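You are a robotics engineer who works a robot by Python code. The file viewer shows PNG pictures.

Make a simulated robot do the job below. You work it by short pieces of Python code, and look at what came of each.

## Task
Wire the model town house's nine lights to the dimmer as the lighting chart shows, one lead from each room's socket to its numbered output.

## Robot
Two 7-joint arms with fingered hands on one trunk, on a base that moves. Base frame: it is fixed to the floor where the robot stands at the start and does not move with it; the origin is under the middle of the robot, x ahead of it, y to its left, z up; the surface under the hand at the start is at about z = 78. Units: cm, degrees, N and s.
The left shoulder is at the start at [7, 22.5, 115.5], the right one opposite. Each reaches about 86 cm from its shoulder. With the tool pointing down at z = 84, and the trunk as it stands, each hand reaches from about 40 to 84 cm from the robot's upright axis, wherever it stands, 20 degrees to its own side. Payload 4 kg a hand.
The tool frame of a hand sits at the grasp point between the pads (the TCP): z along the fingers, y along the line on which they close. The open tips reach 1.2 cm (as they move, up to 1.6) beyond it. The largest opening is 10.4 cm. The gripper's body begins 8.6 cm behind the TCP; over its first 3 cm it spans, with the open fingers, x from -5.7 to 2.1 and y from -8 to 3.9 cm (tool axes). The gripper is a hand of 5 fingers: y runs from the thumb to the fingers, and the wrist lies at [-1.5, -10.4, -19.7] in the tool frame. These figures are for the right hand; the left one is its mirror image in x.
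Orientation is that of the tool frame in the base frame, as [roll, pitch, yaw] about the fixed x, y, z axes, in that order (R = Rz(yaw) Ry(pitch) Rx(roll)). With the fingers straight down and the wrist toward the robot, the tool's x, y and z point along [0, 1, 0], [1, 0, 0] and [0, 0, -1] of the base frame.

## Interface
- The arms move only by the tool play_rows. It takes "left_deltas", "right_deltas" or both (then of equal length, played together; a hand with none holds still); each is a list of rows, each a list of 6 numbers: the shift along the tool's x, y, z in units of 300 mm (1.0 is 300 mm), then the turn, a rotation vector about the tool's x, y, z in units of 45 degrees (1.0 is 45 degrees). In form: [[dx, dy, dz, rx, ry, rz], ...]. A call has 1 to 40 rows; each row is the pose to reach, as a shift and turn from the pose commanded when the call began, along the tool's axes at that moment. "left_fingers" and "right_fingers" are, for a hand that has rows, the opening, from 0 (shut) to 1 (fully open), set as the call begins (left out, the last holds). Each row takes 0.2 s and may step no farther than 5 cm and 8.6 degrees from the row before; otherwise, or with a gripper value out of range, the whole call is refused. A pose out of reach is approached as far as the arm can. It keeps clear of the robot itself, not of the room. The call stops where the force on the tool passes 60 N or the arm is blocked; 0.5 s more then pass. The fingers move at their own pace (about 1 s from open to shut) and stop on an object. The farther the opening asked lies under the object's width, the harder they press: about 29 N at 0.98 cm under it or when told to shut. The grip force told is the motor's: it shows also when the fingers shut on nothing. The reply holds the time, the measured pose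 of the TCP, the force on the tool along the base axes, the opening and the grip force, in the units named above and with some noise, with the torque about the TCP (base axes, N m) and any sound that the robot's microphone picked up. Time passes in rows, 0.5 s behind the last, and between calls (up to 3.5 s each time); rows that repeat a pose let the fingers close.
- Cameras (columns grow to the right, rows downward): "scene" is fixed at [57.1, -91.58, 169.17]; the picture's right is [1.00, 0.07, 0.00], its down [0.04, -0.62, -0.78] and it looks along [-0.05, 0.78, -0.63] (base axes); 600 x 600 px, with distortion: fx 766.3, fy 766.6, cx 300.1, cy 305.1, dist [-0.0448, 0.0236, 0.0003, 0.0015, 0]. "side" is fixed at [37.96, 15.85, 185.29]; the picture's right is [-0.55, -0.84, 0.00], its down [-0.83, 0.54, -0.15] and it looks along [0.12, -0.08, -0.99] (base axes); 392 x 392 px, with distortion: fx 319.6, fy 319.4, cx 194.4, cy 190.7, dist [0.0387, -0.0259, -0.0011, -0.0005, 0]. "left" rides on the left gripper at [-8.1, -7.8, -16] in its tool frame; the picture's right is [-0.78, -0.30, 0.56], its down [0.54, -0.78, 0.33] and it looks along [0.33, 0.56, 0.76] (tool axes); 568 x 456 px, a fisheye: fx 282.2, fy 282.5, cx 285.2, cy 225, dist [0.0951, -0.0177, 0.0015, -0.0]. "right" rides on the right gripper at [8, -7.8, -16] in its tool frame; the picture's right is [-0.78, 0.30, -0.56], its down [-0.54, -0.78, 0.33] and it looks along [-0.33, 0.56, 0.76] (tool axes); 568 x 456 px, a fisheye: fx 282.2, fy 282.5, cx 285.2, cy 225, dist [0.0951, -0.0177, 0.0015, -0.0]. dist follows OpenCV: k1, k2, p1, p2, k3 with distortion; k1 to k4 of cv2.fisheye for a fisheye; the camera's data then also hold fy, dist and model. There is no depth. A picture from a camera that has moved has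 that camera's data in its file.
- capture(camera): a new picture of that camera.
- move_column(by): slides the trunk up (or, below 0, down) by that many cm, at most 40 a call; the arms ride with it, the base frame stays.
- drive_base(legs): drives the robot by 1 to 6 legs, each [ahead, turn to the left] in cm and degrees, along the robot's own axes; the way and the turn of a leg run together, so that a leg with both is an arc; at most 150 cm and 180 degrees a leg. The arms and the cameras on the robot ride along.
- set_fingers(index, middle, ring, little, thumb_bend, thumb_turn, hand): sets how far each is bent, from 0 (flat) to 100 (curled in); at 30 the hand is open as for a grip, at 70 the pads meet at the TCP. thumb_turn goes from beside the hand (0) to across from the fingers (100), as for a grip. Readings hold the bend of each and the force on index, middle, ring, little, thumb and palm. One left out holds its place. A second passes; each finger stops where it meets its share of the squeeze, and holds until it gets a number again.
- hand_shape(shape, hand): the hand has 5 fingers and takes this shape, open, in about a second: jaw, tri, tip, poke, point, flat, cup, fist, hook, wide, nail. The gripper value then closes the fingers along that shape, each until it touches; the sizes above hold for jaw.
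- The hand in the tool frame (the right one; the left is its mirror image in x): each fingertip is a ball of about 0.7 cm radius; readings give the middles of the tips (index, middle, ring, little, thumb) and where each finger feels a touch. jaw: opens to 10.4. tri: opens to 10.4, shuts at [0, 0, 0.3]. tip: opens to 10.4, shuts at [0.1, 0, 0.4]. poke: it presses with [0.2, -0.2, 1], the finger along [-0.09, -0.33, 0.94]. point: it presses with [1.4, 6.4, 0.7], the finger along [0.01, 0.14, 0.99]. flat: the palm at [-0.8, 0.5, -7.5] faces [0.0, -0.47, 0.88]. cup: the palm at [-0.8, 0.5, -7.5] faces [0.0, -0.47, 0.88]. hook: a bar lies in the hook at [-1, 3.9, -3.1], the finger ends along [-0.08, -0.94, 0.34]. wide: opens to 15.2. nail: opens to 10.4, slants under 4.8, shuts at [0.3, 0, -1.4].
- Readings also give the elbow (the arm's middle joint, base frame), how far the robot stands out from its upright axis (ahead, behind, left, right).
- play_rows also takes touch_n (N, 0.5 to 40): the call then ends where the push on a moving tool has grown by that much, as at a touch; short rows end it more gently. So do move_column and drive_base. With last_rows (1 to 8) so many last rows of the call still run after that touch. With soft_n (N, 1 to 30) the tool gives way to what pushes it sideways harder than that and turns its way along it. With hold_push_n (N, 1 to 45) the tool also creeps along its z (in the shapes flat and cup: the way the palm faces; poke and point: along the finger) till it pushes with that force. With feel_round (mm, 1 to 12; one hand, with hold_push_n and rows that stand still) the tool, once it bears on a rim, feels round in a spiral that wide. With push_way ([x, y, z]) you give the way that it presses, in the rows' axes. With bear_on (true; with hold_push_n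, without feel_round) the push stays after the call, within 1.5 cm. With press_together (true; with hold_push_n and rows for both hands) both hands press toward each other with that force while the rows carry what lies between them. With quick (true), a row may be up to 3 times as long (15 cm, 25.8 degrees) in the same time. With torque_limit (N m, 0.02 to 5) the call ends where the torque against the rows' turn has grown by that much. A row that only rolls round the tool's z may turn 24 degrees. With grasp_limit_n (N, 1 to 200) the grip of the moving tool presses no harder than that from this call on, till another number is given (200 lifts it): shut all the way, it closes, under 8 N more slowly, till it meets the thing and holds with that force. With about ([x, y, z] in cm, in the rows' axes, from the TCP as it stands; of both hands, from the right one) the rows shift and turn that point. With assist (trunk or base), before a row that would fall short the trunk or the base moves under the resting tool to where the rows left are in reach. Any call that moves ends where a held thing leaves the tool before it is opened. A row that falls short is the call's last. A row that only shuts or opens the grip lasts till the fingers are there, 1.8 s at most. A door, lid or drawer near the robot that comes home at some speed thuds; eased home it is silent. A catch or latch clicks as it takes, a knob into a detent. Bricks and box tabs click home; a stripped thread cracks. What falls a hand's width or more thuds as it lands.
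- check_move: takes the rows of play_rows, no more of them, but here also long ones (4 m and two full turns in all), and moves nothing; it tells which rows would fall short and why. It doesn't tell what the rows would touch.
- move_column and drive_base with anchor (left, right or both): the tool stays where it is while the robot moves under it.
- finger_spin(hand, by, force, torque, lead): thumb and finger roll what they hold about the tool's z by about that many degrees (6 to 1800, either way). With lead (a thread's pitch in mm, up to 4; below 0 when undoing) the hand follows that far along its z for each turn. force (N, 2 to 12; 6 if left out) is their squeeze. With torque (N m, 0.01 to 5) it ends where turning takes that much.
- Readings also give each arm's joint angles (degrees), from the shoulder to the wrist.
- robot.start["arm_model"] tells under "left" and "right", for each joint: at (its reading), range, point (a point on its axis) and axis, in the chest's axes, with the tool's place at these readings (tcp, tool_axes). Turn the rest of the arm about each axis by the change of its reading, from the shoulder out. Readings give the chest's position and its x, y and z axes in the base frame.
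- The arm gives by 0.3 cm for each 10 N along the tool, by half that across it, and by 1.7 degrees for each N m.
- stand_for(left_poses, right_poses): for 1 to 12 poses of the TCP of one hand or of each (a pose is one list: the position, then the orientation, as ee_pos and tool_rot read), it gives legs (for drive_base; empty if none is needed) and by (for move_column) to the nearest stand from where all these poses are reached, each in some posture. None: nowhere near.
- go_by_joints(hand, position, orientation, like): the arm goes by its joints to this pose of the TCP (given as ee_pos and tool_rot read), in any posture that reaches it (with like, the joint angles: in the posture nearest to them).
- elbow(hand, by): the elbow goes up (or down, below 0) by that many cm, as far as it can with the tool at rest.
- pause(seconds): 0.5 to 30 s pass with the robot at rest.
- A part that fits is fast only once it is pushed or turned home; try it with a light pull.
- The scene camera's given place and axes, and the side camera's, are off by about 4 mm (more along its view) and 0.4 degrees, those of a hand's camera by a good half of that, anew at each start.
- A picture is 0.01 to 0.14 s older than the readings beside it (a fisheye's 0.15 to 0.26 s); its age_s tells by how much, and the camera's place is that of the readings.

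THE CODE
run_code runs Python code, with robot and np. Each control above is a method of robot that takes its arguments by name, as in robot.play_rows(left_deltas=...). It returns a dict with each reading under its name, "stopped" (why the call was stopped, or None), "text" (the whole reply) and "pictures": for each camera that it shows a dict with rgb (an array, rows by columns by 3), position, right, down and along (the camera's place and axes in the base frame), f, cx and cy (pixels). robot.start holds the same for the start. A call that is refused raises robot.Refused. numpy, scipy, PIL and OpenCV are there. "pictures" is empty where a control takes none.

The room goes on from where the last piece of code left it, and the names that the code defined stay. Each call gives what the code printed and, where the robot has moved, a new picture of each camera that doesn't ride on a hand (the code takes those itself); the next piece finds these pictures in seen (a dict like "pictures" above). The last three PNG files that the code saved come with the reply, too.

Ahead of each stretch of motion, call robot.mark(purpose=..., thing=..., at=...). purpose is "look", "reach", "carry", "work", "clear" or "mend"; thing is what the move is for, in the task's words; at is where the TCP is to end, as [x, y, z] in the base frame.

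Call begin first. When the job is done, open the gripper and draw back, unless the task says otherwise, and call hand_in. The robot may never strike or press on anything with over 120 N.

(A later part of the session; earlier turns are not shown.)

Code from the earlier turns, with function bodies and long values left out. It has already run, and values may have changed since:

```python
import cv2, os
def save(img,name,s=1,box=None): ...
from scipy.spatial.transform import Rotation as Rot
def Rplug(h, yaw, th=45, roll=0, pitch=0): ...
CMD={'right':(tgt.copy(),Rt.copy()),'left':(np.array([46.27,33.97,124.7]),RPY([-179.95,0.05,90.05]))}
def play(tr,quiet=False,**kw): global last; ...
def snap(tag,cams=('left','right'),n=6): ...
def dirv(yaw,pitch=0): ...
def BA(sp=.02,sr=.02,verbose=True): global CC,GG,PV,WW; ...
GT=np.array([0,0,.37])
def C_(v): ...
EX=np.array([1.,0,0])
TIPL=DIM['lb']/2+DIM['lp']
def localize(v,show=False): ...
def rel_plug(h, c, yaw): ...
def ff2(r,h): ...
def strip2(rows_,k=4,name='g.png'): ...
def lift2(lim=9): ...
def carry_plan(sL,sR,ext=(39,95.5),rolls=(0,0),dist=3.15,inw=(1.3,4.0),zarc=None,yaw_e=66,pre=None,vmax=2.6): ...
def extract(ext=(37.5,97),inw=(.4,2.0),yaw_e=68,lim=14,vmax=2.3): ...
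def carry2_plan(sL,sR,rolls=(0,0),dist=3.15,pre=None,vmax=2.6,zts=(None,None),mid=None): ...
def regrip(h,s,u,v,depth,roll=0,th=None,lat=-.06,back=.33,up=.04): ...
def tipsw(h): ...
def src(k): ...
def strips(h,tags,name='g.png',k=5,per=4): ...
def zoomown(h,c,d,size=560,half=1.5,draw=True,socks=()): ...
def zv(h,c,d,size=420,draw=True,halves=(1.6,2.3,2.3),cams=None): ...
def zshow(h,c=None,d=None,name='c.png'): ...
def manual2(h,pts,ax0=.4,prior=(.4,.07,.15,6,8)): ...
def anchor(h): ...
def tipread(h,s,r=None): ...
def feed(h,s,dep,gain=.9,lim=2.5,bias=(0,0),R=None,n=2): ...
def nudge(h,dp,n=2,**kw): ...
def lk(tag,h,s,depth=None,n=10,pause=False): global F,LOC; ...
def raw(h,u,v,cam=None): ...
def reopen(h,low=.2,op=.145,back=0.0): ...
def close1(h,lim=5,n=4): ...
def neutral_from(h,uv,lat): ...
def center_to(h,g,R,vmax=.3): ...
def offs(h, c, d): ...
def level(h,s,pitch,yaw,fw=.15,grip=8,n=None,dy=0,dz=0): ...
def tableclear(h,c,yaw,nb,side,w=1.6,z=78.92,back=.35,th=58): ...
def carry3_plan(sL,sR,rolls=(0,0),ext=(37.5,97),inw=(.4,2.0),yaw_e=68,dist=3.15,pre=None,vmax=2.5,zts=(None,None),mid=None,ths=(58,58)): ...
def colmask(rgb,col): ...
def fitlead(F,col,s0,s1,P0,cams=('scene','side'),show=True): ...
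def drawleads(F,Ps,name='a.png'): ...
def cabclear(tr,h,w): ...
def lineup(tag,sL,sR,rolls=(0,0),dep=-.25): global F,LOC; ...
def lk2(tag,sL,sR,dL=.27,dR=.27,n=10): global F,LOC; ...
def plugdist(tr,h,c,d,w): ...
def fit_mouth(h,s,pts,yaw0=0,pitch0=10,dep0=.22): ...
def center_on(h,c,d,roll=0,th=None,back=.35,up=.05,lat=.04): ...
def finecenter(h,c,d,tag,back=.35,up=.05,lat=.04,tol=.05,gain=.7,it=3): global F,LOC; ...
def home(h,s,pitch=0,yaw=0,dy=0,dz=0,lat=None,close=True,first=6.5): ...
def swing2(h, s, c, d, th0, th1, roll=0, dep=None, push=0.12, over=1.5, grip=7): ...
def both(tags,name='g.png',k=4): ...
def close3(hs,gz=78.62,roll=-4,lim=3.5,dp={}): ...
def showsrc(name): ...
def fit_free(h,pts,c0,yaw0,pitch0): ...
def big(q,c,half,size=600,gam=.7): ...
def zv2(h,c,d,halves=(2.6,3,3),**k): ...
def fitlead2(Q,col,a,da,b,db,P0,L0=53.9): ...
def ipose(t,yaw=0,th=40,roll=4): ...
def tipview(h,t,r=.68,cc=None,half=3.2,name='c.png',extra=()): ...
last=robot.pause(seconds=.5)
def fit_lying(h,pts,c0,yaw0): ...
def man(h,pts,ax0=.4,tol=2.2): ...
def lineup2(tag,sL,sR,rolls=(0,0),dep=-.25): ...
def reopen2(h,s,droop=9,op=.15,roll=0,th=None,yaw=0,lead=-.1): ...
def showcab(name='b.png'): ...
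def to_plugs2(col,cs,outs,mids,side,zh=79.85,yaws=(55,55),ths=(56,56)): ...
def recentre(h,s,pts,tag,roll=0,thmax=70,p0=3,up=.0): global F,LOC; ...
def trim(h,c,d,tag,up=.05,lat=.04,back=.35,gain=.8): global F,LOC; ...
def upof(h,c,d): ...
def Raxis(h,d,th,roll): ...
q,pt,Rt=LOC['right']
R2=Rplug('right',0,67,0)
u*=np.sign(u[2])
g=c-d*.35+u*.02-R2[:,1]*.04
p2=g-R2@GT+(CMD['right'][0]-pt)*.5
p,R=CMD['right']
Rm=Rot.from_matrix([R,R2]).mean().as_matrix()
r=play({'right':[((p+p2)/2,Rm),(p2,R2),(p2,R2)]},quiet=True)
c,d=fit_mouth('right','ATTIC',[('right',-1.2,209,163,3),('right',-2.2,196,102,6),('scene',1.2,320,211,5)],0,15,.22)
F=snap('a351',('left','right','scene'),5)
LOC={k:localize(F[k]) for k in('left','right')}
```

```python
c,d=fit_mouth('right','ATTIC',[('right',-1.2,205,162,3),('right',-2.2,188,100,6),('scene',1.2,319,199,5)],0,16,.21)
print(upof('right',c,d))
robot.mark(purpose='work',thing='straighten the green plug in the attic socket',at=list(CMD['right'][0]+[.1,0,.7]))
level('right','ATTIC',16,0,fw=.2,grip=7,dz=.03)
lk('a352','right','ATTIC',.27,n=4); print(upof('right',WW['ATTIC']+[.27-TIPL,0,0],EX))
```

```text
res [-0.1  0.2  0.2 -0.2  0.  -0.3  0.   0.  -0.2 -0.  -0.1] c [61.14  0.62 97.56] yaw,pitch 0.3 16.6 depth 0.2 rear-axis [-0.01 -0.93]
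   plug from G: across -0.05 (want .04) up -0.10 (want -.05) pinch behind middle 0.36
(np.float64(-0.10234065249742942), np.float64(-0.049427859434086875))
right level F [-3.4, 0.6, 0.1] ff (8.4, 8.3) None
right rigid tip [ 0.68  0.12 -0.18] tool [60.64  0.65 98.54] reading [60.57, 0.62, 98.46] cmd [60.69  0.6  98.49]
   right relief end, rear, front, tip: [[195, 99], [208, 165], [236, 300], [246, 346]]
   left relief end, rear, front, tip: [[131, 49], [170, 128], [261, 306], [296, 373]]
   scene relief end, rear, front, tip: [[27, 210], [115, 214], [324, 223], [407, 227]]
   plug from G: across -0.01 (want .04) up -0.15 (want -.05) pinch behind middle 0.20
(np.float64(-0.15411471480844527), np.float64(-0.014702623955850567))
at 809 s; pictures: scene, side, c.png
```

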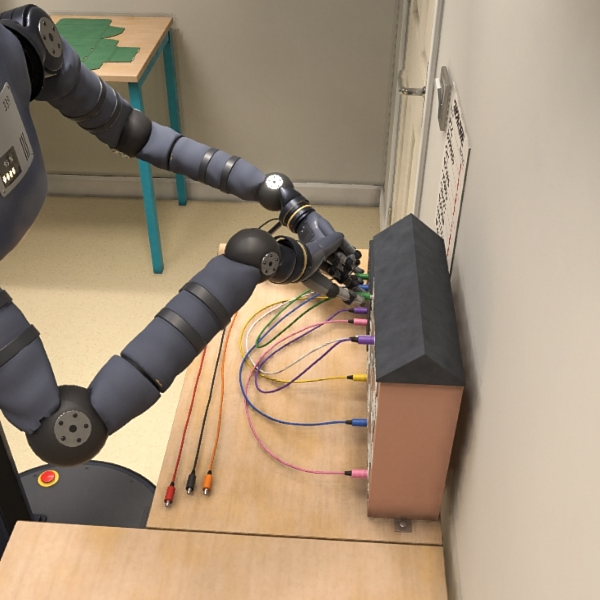

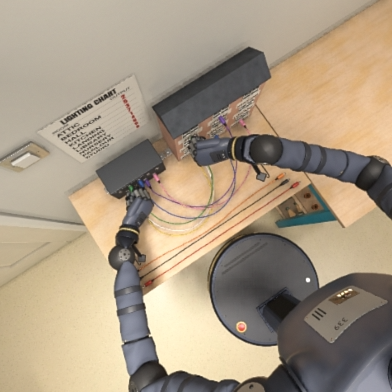

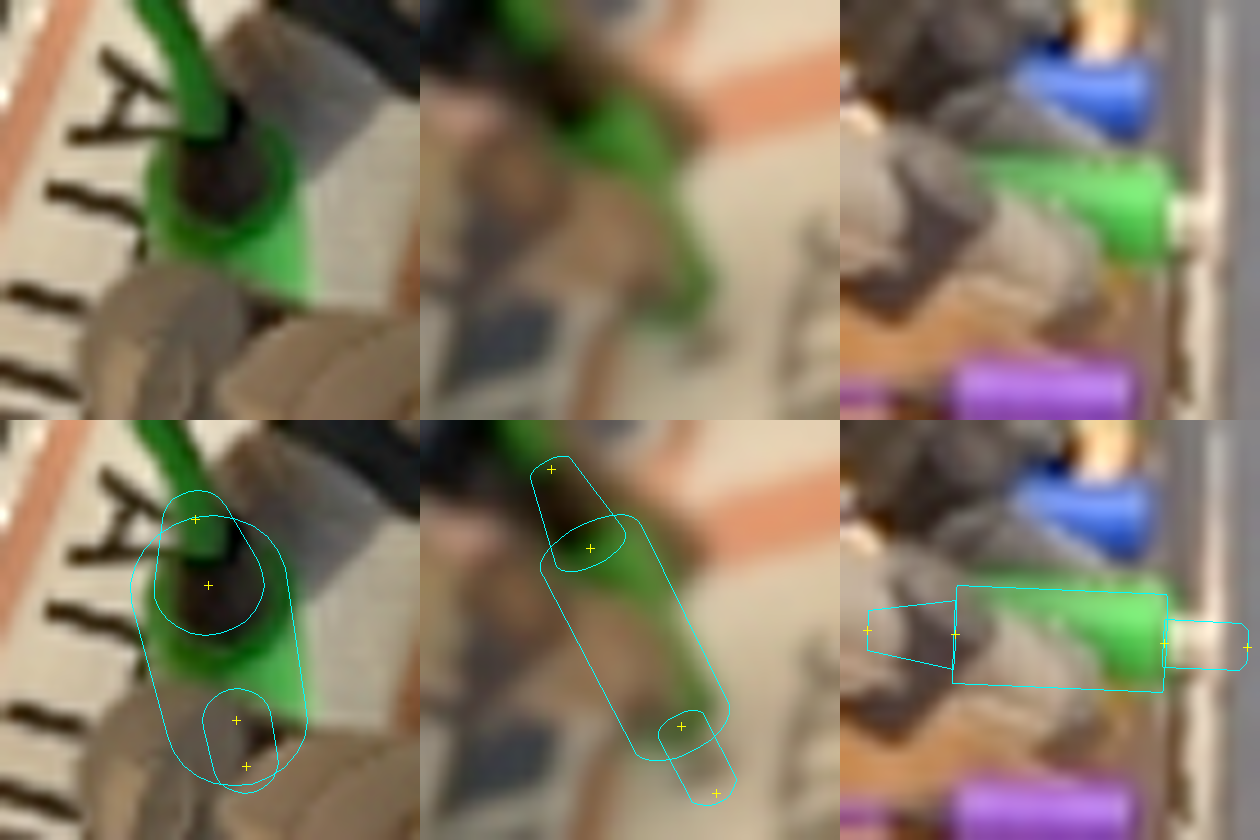

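```python
c,d=fit_mouth('right','ATTIC',[('right',-1.2,222,178,3),('right',-2.2,210,118,6),('scene',1.2,330,217,5)],0,-2,.30)
u_,a_=upof('right',c,d)
rear=(c-d*1.2-WW['ATTIC'])[1:]
ok=home('right','ATTIC',0,0,dy=-rear[0]*.5,dz=-rear[1]*.4,close=False); print(ok)
lk('a353','right','ATTIC',.95,n=4)
```

```text
res [-0.2  0.1  0.3 -0.2 -0.2  0.3  0.1  0.   0.3  0.2  0.3] c [61.19  0.6  98.22] yaw,pitch 1.1 -1.8 depth 0.32 rear-axis [-0.05  0.11]
   plug from G: across -0.05 (want .04) up -0.07 (want -.05) pinch behind middle 0.26
right press: moved [0.09 0.03 0.  ] F [-1.0, 0.4, -0.6] g 11.2 ff 3.4 0.0 ang [-54, None] tips [0.17, 0.39, 0.36] [0.02, -0.93, 0.28] ['stopped in row 5 (right hand): the held thing left the tool; the comma']
False
right rigid tip [ 0.82  0.03 -0.28] tool [60.78  0.56 98.43] reading [60.73, 0.51, 98.38] cmd [60.66  0.65 98.46]
   right relief end, rear, front, tip: [[193, 101], [205, 164], [230, 293], [238, 337]]
   left relief end, rear, front, tip: [[138, 43], [179, 125], [273, 310], [309, 379]]
   scene relief end, rear, front, tip: [[34, 213], [121, 217], [331, 226], [414, 229]]
at 812 s; pictures: scene, side, c.png
```

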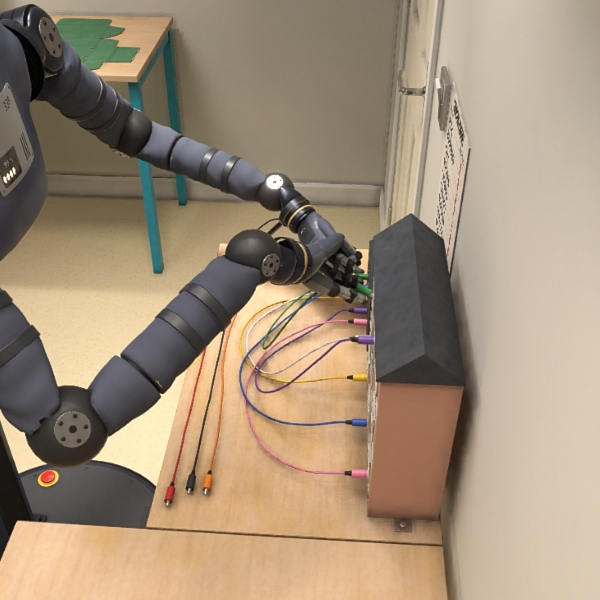

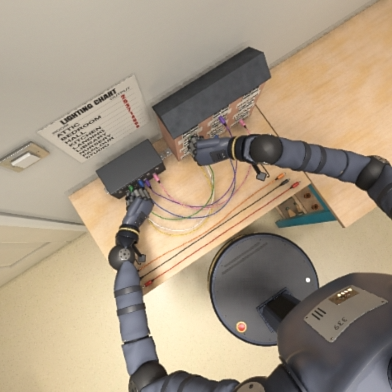

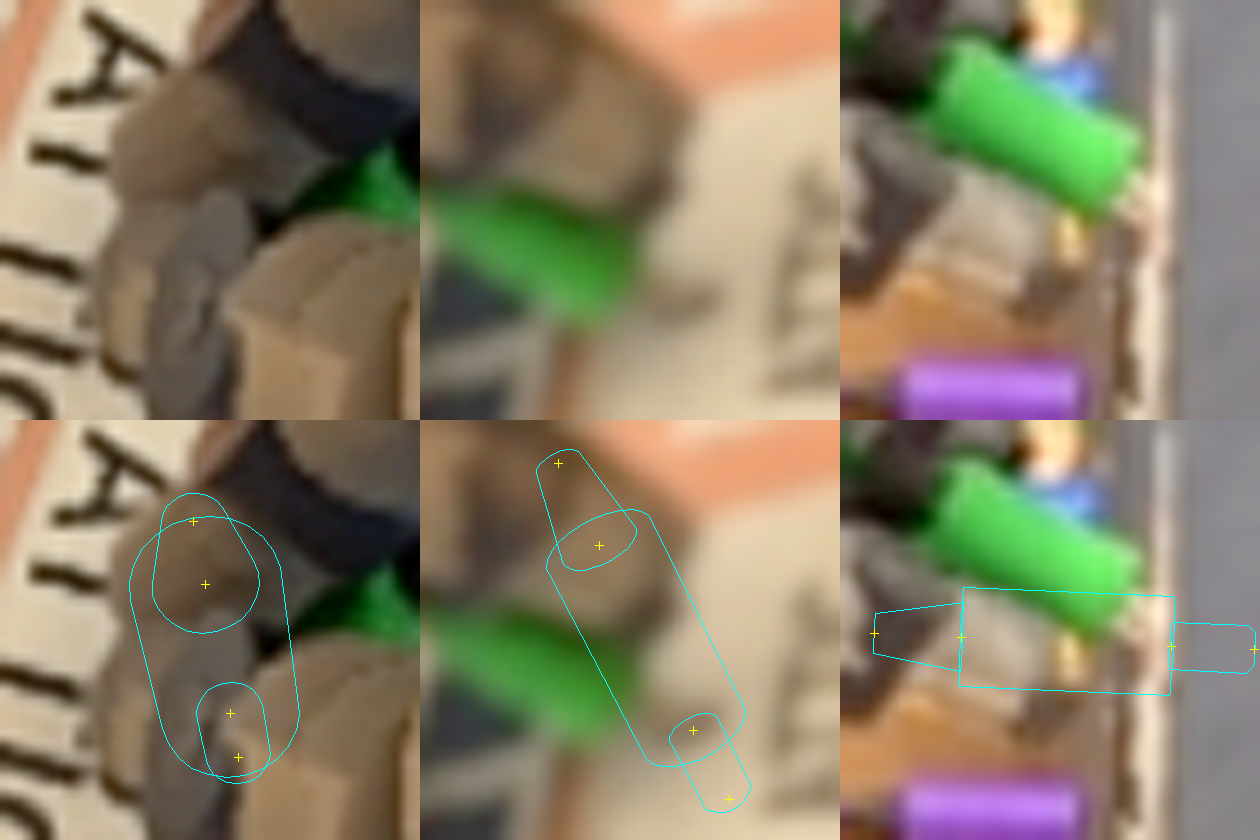

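```python
showsrc('fit_free'); showsrc('big')
c,d=fit_mouth('right','ATTIC',[('left',1.2,195,272,6),('left',2.15,290,300,8),('scene',1.2,283,172,5),('scene',-1.2,112,85,5)],0,-30,.1)
F=snap('a354',('left','right','scene'),10); LOC={k:localize(F[k]) for k in('left','right')}
save(np.vstack([zv('right',c,d,draw=False,halves=(3,3.5,3.5)),zv('right',c,d,halves=(3,3.5,3.5))]),'c.png'); print(upof('right',c,d))
print(last['right_fingertips'],ff2(last,'right'))
```

```text
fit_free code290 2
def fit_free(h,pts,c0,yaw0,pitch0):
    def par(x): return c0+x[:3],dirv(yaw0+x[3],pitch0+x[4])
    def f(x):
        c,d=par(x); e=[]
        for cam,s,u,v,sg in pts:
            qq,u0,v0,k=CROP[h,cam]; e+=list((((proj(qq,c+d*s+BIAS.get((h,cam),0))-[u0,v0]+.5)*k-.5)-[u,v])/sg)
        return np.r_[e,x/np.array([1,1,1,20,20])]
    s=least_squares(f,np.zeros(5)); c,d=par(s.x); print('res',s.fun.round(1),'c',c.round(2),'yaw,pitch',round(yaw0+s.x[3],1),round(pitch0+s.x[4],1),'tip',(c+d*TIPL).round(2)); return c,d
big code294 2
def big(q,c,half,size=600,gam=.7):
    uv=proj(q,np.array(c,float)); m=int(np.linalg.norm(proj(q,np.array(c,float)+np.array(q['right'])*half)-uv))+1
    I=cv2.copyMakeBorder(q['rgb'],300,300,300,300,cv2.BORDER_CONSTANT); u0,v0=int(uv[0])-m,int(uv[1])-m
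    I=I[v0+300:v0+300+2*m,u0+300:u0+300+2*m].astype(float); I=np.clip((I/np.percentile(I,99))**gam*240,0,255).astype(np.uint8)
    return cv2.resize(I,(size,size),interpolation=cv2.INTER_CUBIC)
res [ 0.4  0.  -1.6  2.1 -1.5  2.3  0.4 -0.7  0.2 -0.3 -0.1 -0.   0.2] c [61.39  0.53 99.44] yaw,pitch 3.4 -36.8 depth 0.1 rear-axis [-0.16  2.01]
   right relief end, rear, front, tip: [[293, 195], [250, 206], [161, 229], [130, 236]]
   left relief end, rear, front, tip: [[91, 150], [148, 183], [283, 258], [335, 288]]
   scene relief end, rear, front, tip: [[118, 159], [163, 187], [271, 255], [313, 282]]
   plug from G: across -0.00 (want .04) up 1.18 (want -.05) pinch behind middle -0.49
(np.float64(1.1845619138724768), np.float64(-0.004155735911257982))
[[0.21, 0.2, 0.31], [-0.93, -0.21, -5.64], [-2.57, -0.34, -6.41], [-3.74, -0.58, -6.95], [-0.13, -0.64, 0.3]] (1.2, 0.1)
at 812 s; pictures: c.png
```

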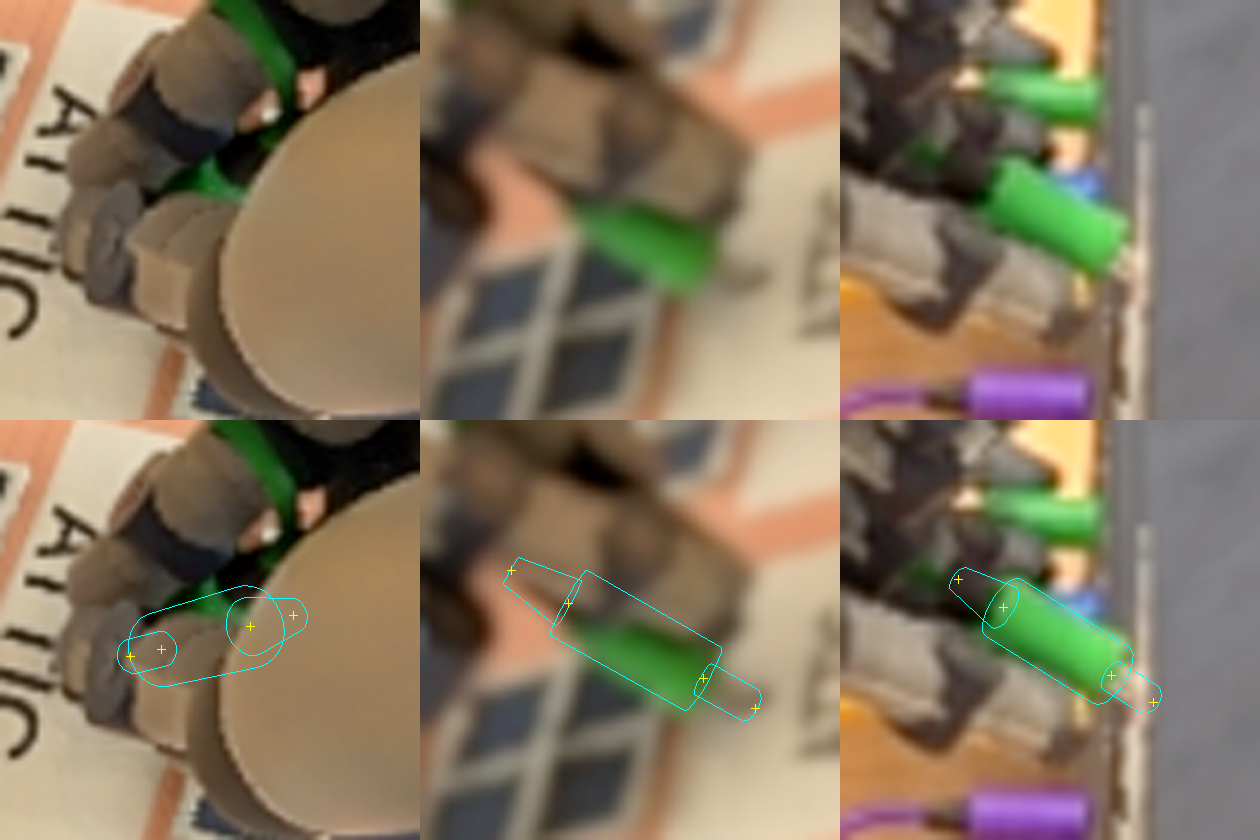

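```python
robot.mark(purpose='mend',thing='the green plug that slipped up out of the pinch at the attic socket',at=list(CMD['right'][0]+[.15,0,-.15]))
p,R=CMD['right']; print((p-LOC['right'][1]).round(2))
p1=p+[.2,-.03,-.15]
r=play({'right':[((p+p1)/2,R),(p1,R),(p1,R)]},quiet=True,grasp_limit_n=4,right_fingers=.065)
print(r['right_gripper_width'],r['right_fingertips'][0],r['right_fingertips'][4],ff2(r,'right'),r['stopped'])
F=snap('a355',('left','right','scene'),6); LOC={k:localize(F[k]) for k in('left','right')}
d=dirv(0,-18); c=WW['ATTIC']+[.08,0,0]+d*(.1-TIPL)
zshow('right',c,d); print(upof('right',c,d))
```

```text
[-0.12  0.09  0.03]
0.88 [0.06, 1.32, 0.38] [0.04, -1.09, 0.27] (0.6, 0.0) None
   right relief end, rear, front, tip: [[286, 130], [249, 179], [174, 280], [148, 314]]
   left relief end, rear, front, tip: [[65, 71], [134, 140], [295, 299], [356, 360]]
   scene relief end, rear, front, tip: [[43, 172], [125, 197], [321, 257], [398, 281]]
   plug from G: across 0.03 (want .04) up 0.63 (want -.05) pinch behind middle -0.29
(np.float64(0.6289216117679796), np.float64(0.03333412699791473))
at 815 s; pictures: scene, side, c.png
```

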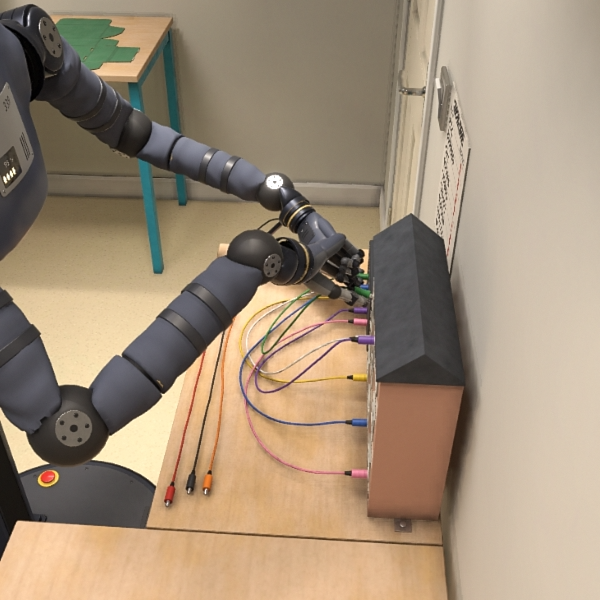

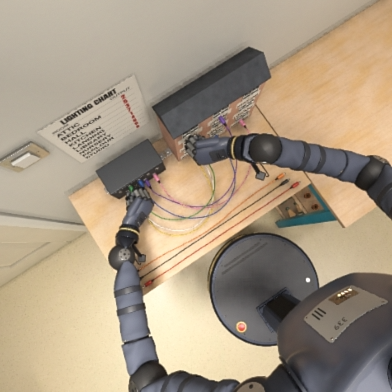

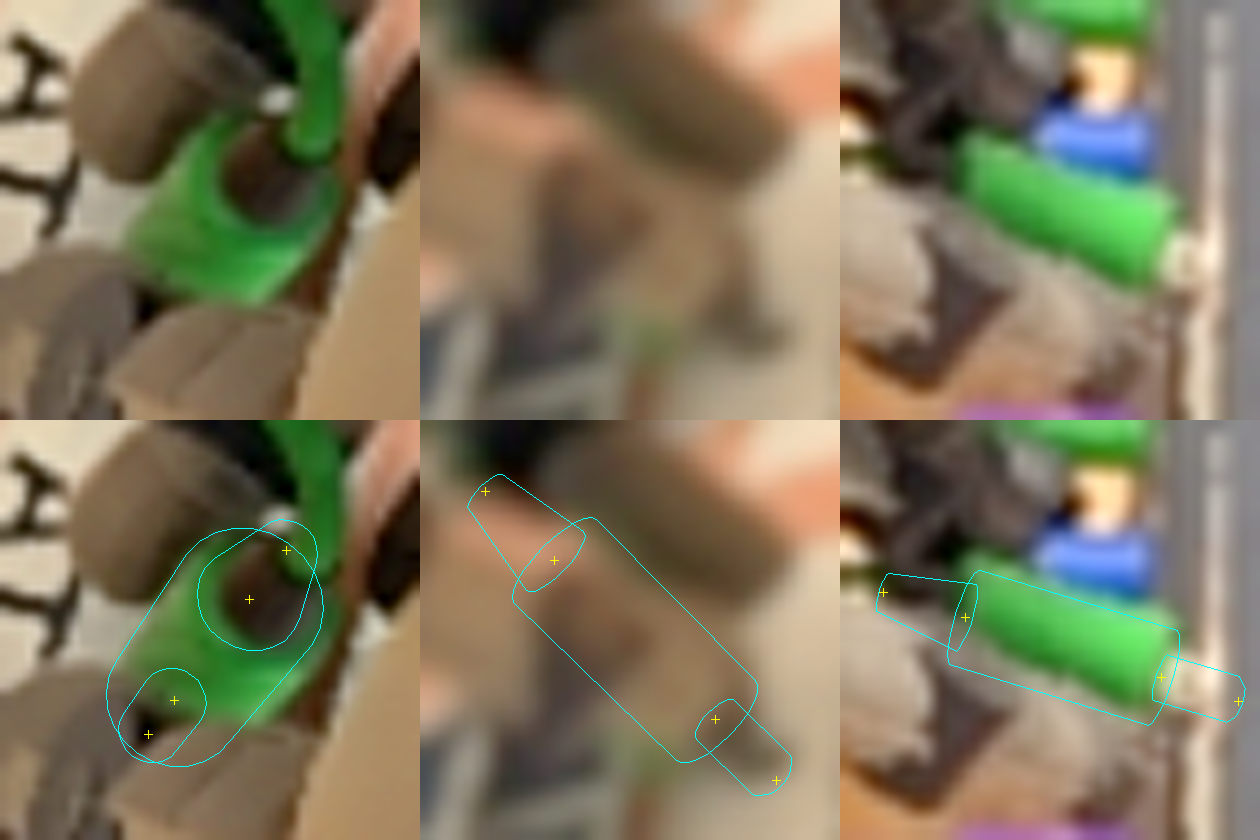

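```python
c,d=fit_mouth('right','ATTIC',[('right',-1.2,270,176,3),('right',-2.2,312,135,6),('scene',1.2,318,252,5),('scene',-1.2,128,178,8)],0,-20,.12)
print(upof('right',c,d))
F=snap('a356',('left','right','scene','side'),12); LOC={k:localize(F[k]) for k in('left','right')}
print(last['text'])
save(np.vstack([np.hstack([big(LOC['right'][0],c-d*1,3.5,600),big(LOC['left'][0],c-d*1,5,600)]),np.hstack([big(C_(F['scene']),c-d*1,5,600),big(C_(F['side']),c-d*1,7,600)])]),'d.png')
```

```text
res [-0.1  0.6  0.3 -1.   0.1 -0.3 -0.3  0.5 -0.  -0.   0.1  0.2 -0.2] c [61.13  0.67 98.88] yaw,pitch -0.8 -20.6 depth 0.13 rear-axis [0.05 1.15]
   plug from G: across 0.06 (want .04) up 0.70 (want -.05) pinch behind middle -0.36
(np.float64(0.6969292981947235), np.float64(0.06217814378395889))
t: 813.3
left_ee_pos: [61.02, 23.43, 85.45]
left_tool_rot: [169.9, -58.7, 8.8]
left_wrist_force: [-0.5, 0.0, 0.6]
left_torque: [0.0, 0.01, 0.0]
left_gripper_width: 1.72
left_gripper_force: 0.0
left_shape: tip
left_bend: [63.0, 93.0, 95.0, 96.0, 64.0, 100.0]
left_finger forces: [0.0, 0.0, 0.0, 0.0, 0.0, 0.0]
left_fingertips: [[-0.08, 1.48, 0.46], [0.75, -0.43, -4.6], [2.5, -0.8, -5.47], [3.61, -0.84, -6.21], [-0.06, -1.59, 0.33]]
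left_joint angles: [16.3, 40.6, -31.8, 82.6, -72.7, 25.4, 43.6]
left_elbow: [16.03, 43.28, 103.06]
right_ee_pos: [60.87, 0.58, 98.36]
right_tool_rot: [179.8, 51.1, 180.0]
right_wrist_force: [-1.1, 0.2, -0.3]
right_torque: [0.03, 0.03, -0.01]
right_gripper_width: 0.88
right_gripper_force: 0.2
right_shape: tip
right_bend: [64.0, 92.0, 95.0, 97.0, 67.0, 100.0]
right_finger forces: [0.6, 0.0, 0.0, 0.0, 0.0, 0.1]
right_fingertips: [[0.06, 1.32, 0.38], [-0.93, -0.28, -4.44], [-2.49, -0.67, -5.55], [-3.57, -0.83, -6.35], [0.04, -1.09, 0.27]]
right_touch: [[-0.49, 1.03, 0.19], -, -, -, -]
right_joint angles: [36.8, 19.8, -46.9, 100.0, 33.4, -50.3, -55.4]
right_elbow: [26.96, -32.28, 102.74]
right joints allow a turn about the tool's z of: [50.0, -220.0]
trunk travel left (down, up): [-76.7, 17.3]
robot x, y, heading: [-0.21, 0.0, 0.1]
stands out: [62.7, 27.0, 50.9, 39.8]
chest position: [0.03, -0.0, 127.23]
chest axes: [[1.0, 0.0, 0.0], [0.0, 1.0, -0.0001], [0.0, 0.0001, 1.0]]
at 815 s; pictures: d.png
```

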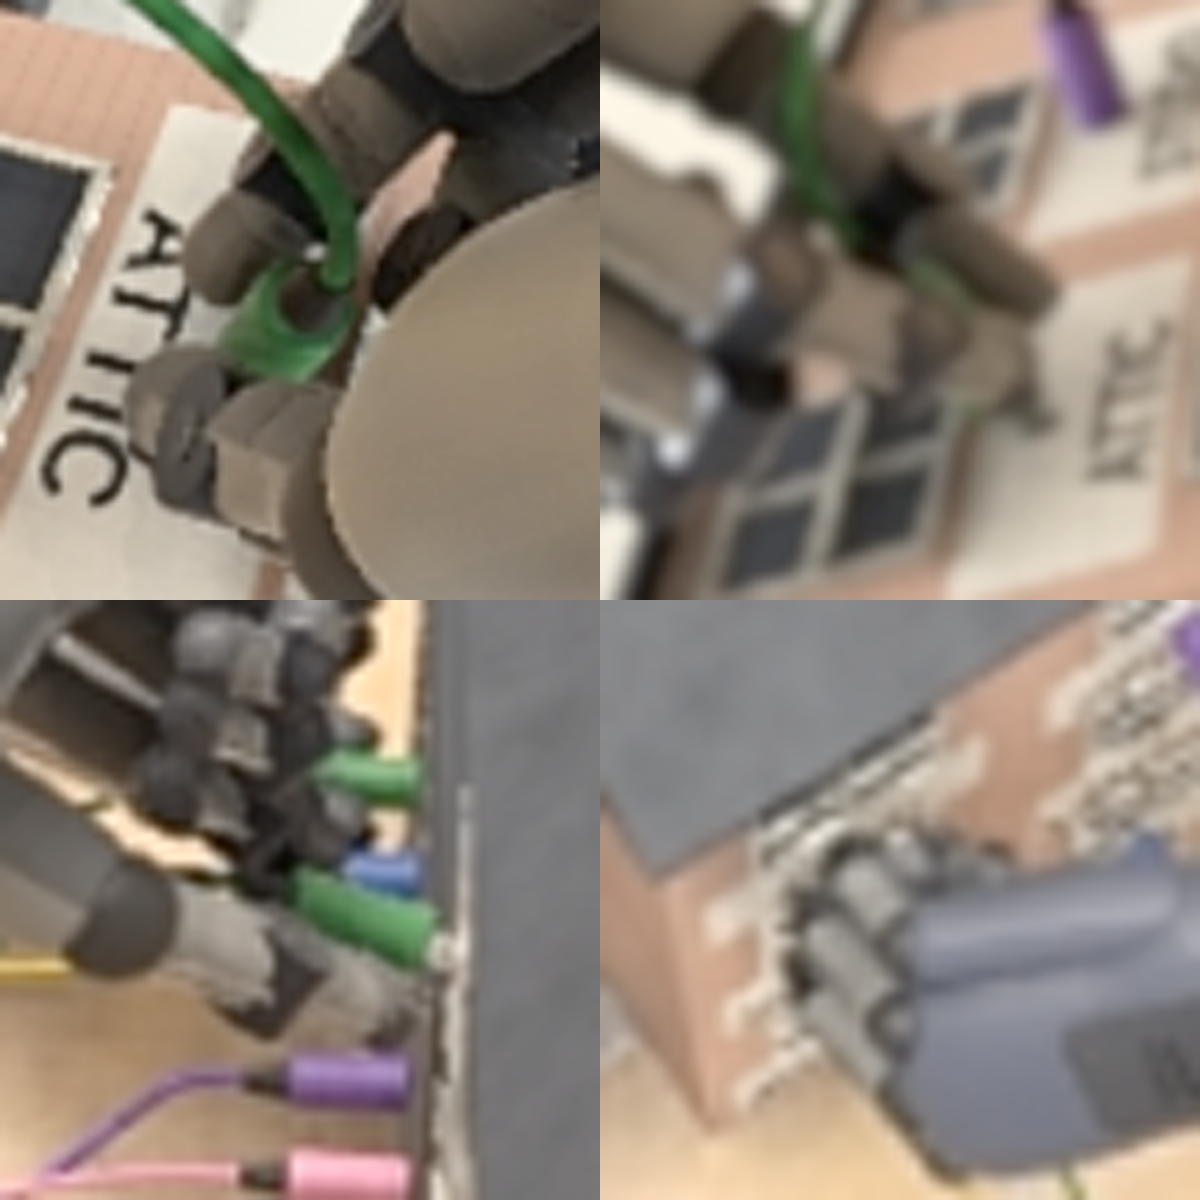

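```python
level('right','ATTIC',-17,0,fw=.2,grip=4,dz=-.12,n=7)
print(last['right_gripper_width'],last['right_touch'])
lk('a357','right','ATTIC',.22,n=6); print(upof('right',WW['ATTIC']+[.22-TIPL,0,0],EX))
```

```text
right level F [-0.2, 0.4, 0.2] ff (0.0, 0.0) None
Traceback (most recent call last):
  File "code389", line 2, in <module>
    print(last['right_gripper_width'],last['right_touch'])
                                      ~~~~^^^^^^^^^^^^^^^
KeyError: 'right_touch'
at 817 s; pictures: scene, side
```

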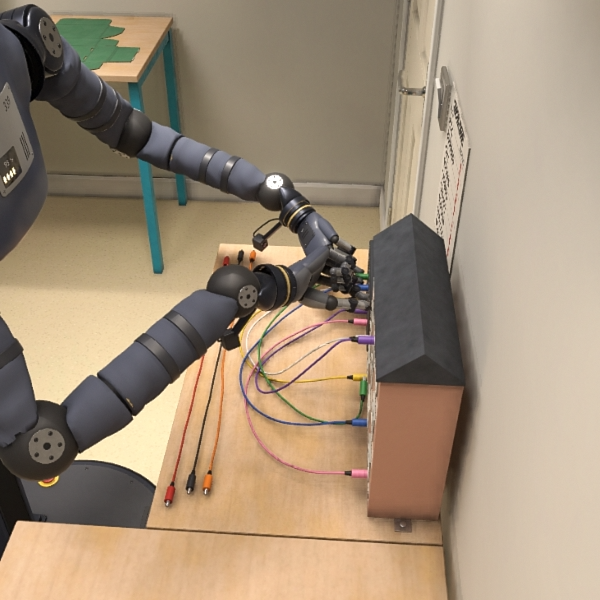

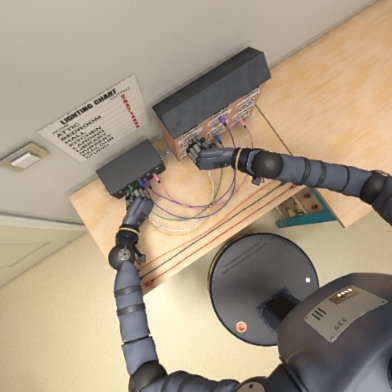

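```python
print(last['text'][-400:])
F=snap('a358',('left','right','scene','side'),12); LOC={k:localize(F[k]) for k in('left','right')}
c=np.array([61.8,-2,78.57])
save(np.vstack([np.hstack([big(LOC['right'][0],c,9,600),big(LOC['left'][0],c,9,600)]),np.hstack([big(C_(F['scene']),c,9,600),big(C_(F['side']),c,12,600)])]),'d.png')
for n in ['fit_lying','gpose','close3','table_plug','handballs','trclear','minclear','plugclear','cabclear']:
    showsrc(n); print('---')
```

```text
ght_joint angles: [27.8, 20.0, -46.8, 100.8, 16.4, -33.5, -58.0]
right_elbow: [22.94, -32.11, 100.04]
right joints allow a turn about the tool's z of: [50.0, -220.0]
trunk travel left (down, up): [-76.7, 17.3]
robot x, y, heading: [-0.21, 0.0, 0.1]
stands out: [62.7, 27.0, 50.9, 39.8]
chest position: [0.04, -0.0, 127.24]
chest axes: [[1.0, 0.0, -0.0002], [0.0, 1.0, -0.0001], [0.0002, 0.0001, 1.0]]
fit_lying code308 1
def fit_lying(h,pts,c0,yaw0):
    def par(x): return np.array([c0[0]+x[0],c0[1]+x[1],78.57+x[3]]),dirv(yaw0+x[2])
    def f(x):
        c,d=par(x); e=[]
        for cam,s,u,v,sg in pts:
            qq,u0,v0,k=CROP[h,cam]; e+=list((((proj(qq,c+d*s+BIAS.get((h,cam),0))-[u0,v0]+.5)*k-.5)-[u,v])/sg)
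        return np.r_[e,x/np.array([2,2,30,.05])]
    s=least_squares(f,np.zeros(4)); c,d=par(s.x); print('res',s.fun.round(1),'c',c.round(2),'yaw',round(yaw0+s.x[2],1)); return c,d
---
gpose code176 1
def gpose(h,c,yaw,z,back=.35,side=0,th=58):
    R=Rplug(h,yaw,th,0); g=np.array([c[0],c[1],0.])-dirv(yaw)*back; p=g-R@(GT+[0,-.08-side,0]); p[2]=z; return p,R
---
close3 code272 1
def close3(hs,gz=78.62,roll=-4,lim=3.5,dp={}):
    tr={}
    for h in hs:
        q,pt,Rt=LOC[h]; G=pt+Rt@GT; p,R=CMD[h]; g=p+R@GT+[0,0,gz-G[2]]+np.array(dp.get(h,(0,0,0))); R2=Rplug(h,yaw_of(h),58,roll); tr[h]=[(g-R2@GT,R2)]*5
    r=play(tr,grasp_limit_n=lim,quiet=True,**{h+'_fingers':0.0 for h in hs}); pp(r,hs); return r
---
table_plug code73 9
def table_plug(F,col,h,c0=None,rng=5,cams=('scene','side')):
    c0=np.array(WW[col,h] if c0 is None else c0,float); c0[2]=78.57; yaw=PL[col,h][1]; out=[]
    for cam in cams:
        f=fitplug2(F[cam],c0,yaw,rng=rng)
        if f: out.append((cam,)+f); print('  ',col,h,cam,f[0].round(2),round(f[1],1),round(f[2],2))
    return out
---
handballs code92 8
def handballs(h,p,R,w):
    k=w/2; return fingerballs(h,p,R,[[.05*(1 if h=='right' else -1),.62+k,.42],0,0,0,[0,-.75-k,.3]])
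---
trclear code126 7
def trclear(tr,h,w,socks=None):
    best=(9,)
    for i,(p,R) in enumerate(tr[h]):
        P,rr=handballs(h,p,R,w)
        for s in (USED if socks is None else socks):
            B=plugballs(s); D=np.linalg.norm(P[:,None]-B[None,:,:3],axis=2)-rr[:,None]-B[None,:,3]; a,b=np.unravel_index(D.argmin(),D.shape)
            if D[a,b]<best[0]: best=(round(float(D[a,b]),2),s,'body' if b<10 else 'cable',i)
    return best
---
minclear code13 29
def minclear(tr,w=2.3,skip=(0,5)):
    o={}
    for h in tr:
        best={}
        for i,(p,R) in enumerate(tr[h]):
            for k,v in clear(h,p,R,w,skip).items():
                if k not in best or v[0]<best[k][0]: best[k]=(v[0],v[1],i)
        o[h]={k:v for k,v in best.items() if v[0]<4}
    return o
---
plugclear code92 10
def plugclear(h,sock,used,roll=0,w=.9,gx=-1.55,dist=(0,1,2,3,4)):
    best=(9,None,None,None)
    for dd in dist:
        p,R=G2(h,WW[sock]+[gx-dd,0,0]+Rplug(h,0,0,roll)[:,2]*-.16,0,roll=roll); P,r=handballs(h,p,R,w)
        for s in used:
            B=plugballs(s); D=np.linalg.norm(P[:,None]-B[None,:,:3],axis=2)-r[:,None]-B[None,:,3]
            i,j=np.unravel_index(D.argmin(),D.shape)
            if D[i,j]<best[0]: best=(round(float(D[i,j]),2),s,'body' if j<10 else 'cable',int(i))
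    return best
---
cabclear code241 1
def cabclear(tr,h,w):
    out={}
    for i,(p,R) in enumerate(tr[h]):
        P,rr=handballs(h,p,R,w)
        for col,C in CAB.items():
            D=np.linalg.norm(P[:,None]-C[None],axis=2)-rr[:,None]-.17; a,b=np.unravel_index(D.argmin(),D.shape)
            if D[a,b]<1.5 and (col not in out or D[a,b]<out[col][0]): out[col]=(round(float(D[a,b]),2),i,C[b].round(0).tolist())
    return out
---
at 817 s; pictures: d.png
```

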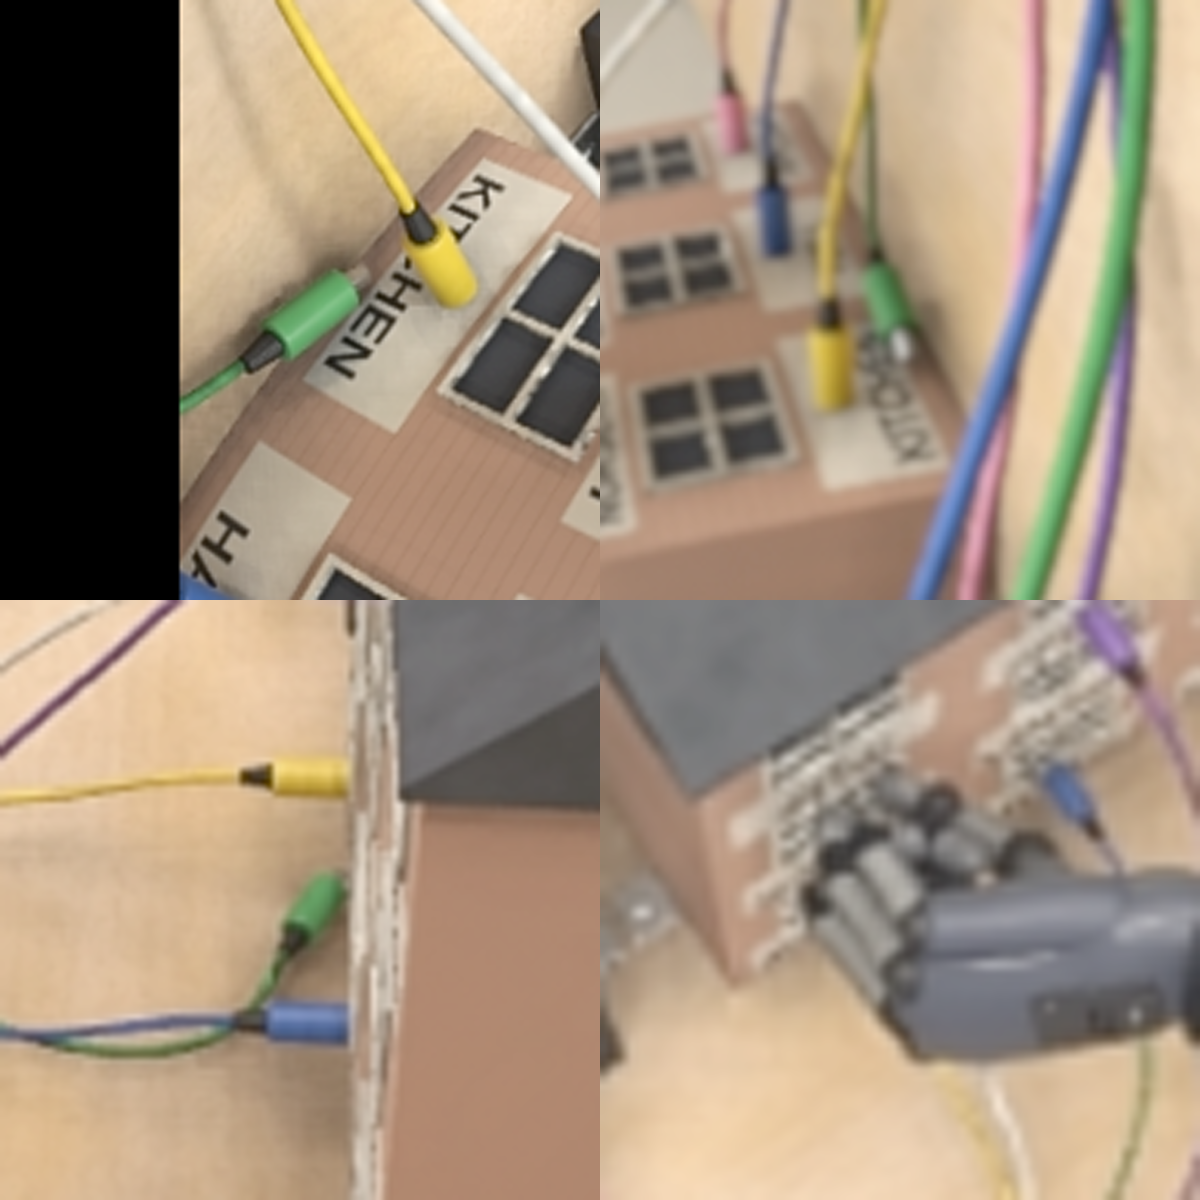

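```python
c=np.array([61.8,-2.5,78.57]); d=dirv(60)
zshow('right',c,d)
for n in ['fitlead2','showcab','fingerballs','clear','plugballs','plan','check']:
    showsrc(n); print('---')
```

```text
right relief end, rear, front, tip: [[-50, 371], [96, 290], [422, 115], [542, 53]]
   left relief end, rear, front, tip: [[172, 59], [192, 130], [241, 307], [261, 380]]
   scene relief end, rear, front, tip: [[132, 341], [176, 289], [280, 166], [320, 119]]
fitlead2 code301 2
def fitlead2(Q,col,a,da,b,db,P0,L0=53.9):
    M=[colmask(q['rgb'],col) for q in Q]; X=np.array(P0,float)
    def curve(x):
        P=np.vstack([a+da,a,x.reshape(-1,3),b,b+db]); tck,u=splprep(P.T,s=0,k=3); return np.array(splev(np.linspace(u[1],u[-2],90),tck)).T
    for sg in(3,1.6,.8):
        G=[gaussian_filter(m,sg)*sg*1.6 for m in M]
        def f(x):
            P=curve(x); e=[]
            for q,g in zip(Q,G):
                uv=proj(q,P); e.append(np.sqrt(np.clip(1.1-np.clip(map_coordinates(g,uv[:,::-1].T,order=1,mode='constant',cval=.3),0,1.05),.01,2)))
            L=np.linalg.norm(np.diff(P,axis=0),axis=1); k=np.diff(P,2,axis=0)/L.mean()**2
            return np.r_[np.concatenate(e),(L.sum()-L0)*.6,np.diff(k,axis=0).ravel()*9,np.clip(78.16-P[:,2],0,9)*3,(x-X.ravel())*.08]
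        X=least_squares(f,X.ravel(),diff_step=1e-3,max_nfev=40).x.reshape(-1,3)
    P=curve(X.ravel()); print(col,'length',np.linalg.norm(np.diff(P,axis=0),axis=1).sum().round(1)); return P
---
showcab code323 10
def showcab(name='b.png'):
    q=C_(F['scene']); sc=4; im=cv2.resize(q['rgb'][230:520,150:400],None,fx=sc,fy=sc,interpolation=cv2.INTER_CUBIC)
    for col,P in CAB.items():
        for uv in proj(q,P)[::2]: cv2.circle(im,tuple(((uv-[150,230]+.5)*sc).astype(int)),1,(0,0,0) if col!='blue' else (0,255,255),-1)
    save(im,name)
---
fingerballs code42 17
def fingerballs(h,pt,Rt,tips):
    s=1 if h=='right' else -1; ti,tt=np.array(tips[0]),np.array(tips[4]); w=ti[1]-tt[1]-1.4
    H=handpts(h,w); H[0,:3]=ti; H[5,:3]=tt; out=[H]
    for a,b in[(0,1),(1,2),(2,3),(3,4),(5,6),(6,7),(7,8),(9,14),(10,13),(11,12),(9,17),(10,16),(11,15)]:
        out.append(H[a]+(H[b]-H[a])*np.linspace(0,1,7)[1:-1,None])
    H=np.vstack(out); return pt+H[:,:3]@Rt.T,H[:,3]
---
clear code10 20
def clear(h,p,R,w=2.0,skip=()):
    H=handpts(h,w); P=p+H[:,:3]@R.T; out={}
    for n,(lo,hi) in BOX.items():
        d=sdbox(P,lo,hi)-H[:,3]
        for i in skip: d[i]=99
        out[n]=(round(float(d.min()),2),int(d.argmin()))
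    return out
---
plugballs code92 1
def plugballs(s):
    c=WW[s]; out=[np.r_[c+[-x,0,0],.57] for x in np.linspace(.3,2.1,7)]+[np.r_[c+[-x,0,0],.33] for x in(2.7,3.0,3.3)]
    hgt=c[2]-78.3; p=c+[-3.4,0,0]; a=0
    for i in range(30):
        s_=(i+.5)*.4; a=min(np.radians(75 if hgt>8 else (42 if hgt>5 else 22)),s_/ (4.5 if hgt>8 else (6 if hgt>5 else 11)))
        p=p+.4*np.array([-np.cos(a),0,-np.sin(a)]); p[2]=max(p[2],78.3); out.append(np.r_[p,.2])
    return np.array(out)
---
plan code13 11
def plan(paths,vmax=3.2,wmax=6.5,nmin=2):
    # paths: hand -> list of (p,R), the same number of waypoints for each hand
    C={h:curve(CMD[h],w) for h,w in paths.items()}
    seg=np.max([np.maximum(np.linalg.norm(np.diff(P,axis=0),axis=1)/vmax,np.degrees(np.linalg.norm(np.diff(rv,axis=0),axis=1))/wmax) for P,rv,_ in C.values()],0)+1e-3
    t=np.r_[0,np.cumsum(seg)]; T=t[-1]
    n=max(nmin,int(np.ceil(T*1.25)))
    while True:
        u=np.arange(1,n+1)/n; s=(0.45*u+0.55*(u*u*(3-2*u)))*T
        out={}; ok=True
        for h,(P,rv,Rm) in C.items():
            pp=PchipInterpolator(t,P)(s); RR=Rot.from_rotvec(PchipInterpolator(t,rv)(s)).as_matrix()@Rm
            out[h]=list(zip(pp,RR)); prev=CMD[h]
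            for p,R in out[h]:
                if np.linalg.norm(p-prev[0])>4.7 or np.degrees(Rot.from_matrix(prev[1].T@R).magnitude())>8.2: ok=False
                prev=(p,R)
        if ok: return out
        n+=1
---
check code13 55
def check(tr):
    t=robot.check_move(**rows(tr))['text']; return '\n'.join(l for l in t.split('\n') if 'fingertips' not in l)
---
at 817 s; pictures: c.png
```

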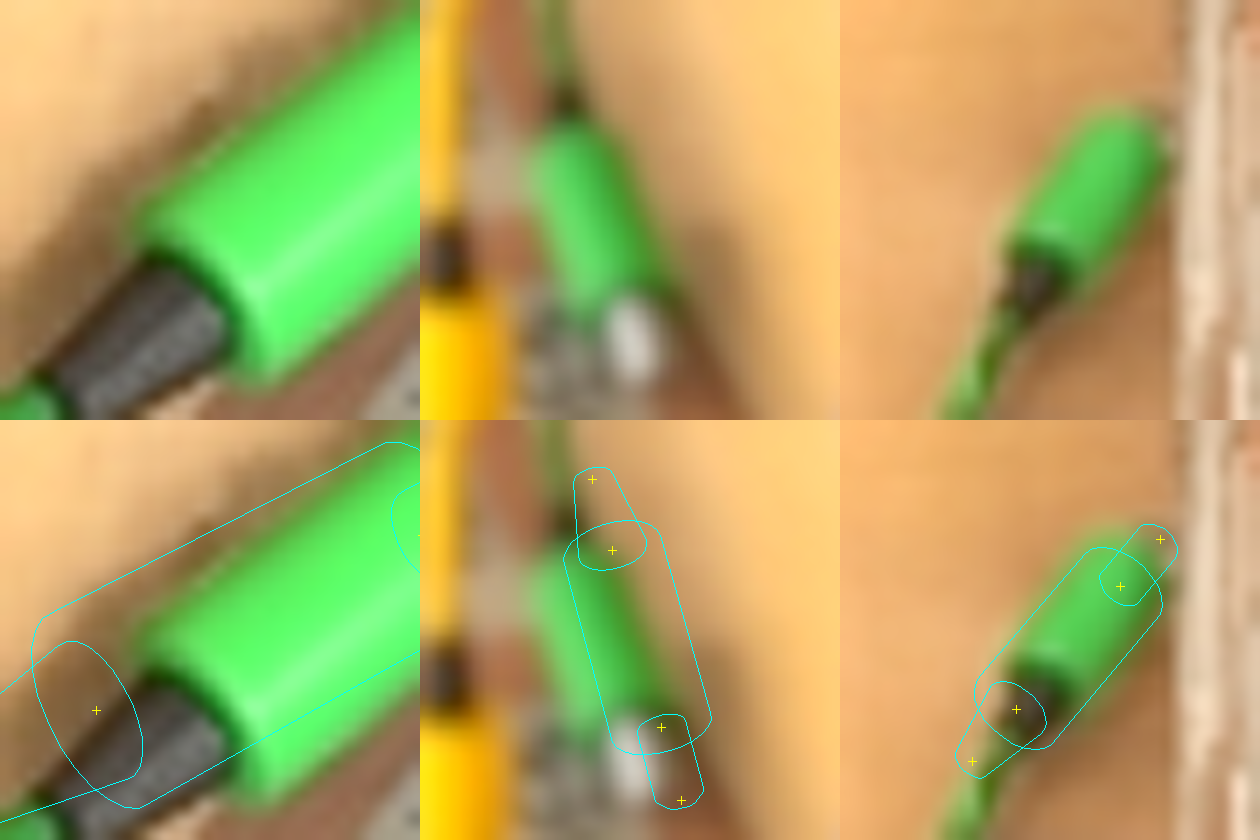

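```python
c,d=fit_free('right',[('right',-1.2,200,298,6),('right',-2.2,58,400,8),('left',-1.2,155,152,6),('left',1.2,203,308,6),('left',2.15,220,362,6),('scene',-1.2,203,268,6),('scene',1.2,288,150,6)],c,62,0)
save(np.vstack([zv('right',c,d,draw=False,halves=(3,3,3)),zv('right',c,d,halves=(3,3,3))]),'c.png')
q=C_(F['scene']); sc=4; im=cv2.resize(q['rgb'][230:520,150:400],None,fx=sc,fy=sc,interpolation=cv2.INTER_CUBIC); save(im,'b.png')
save(cv2.resize(F['left']['rgb'],None,fx=2,fy=2,interpolation=cv2.INTER_CUBIC),'e.png')
```

```text
res [-2.7  1.9 -1.4  1.3 -0.   0.3  1.5  1.7  2.5  4.  -2.3 -3.6 -2.4 -4.8  0.   0.2  0.4  0.2 -0.1] c [61.82 -2.26 79.01] yaw,pitch 66.0 -2.0 tip [62.69 -0.3  78.94]
   right relief end, rear, front, tip: [[82, 313], [153, 261], [313, 148], [372, 108]]
   left relief end, rear, front, tip: [[176, 105], [194, 157], [239, 285], [257, 339]]
   scene relief end, rear, front, tip: [[154, 316], [182, 274], [249, 175], [275, 137]]
at 817 s; pictures: c.png, b.png, e.png
```

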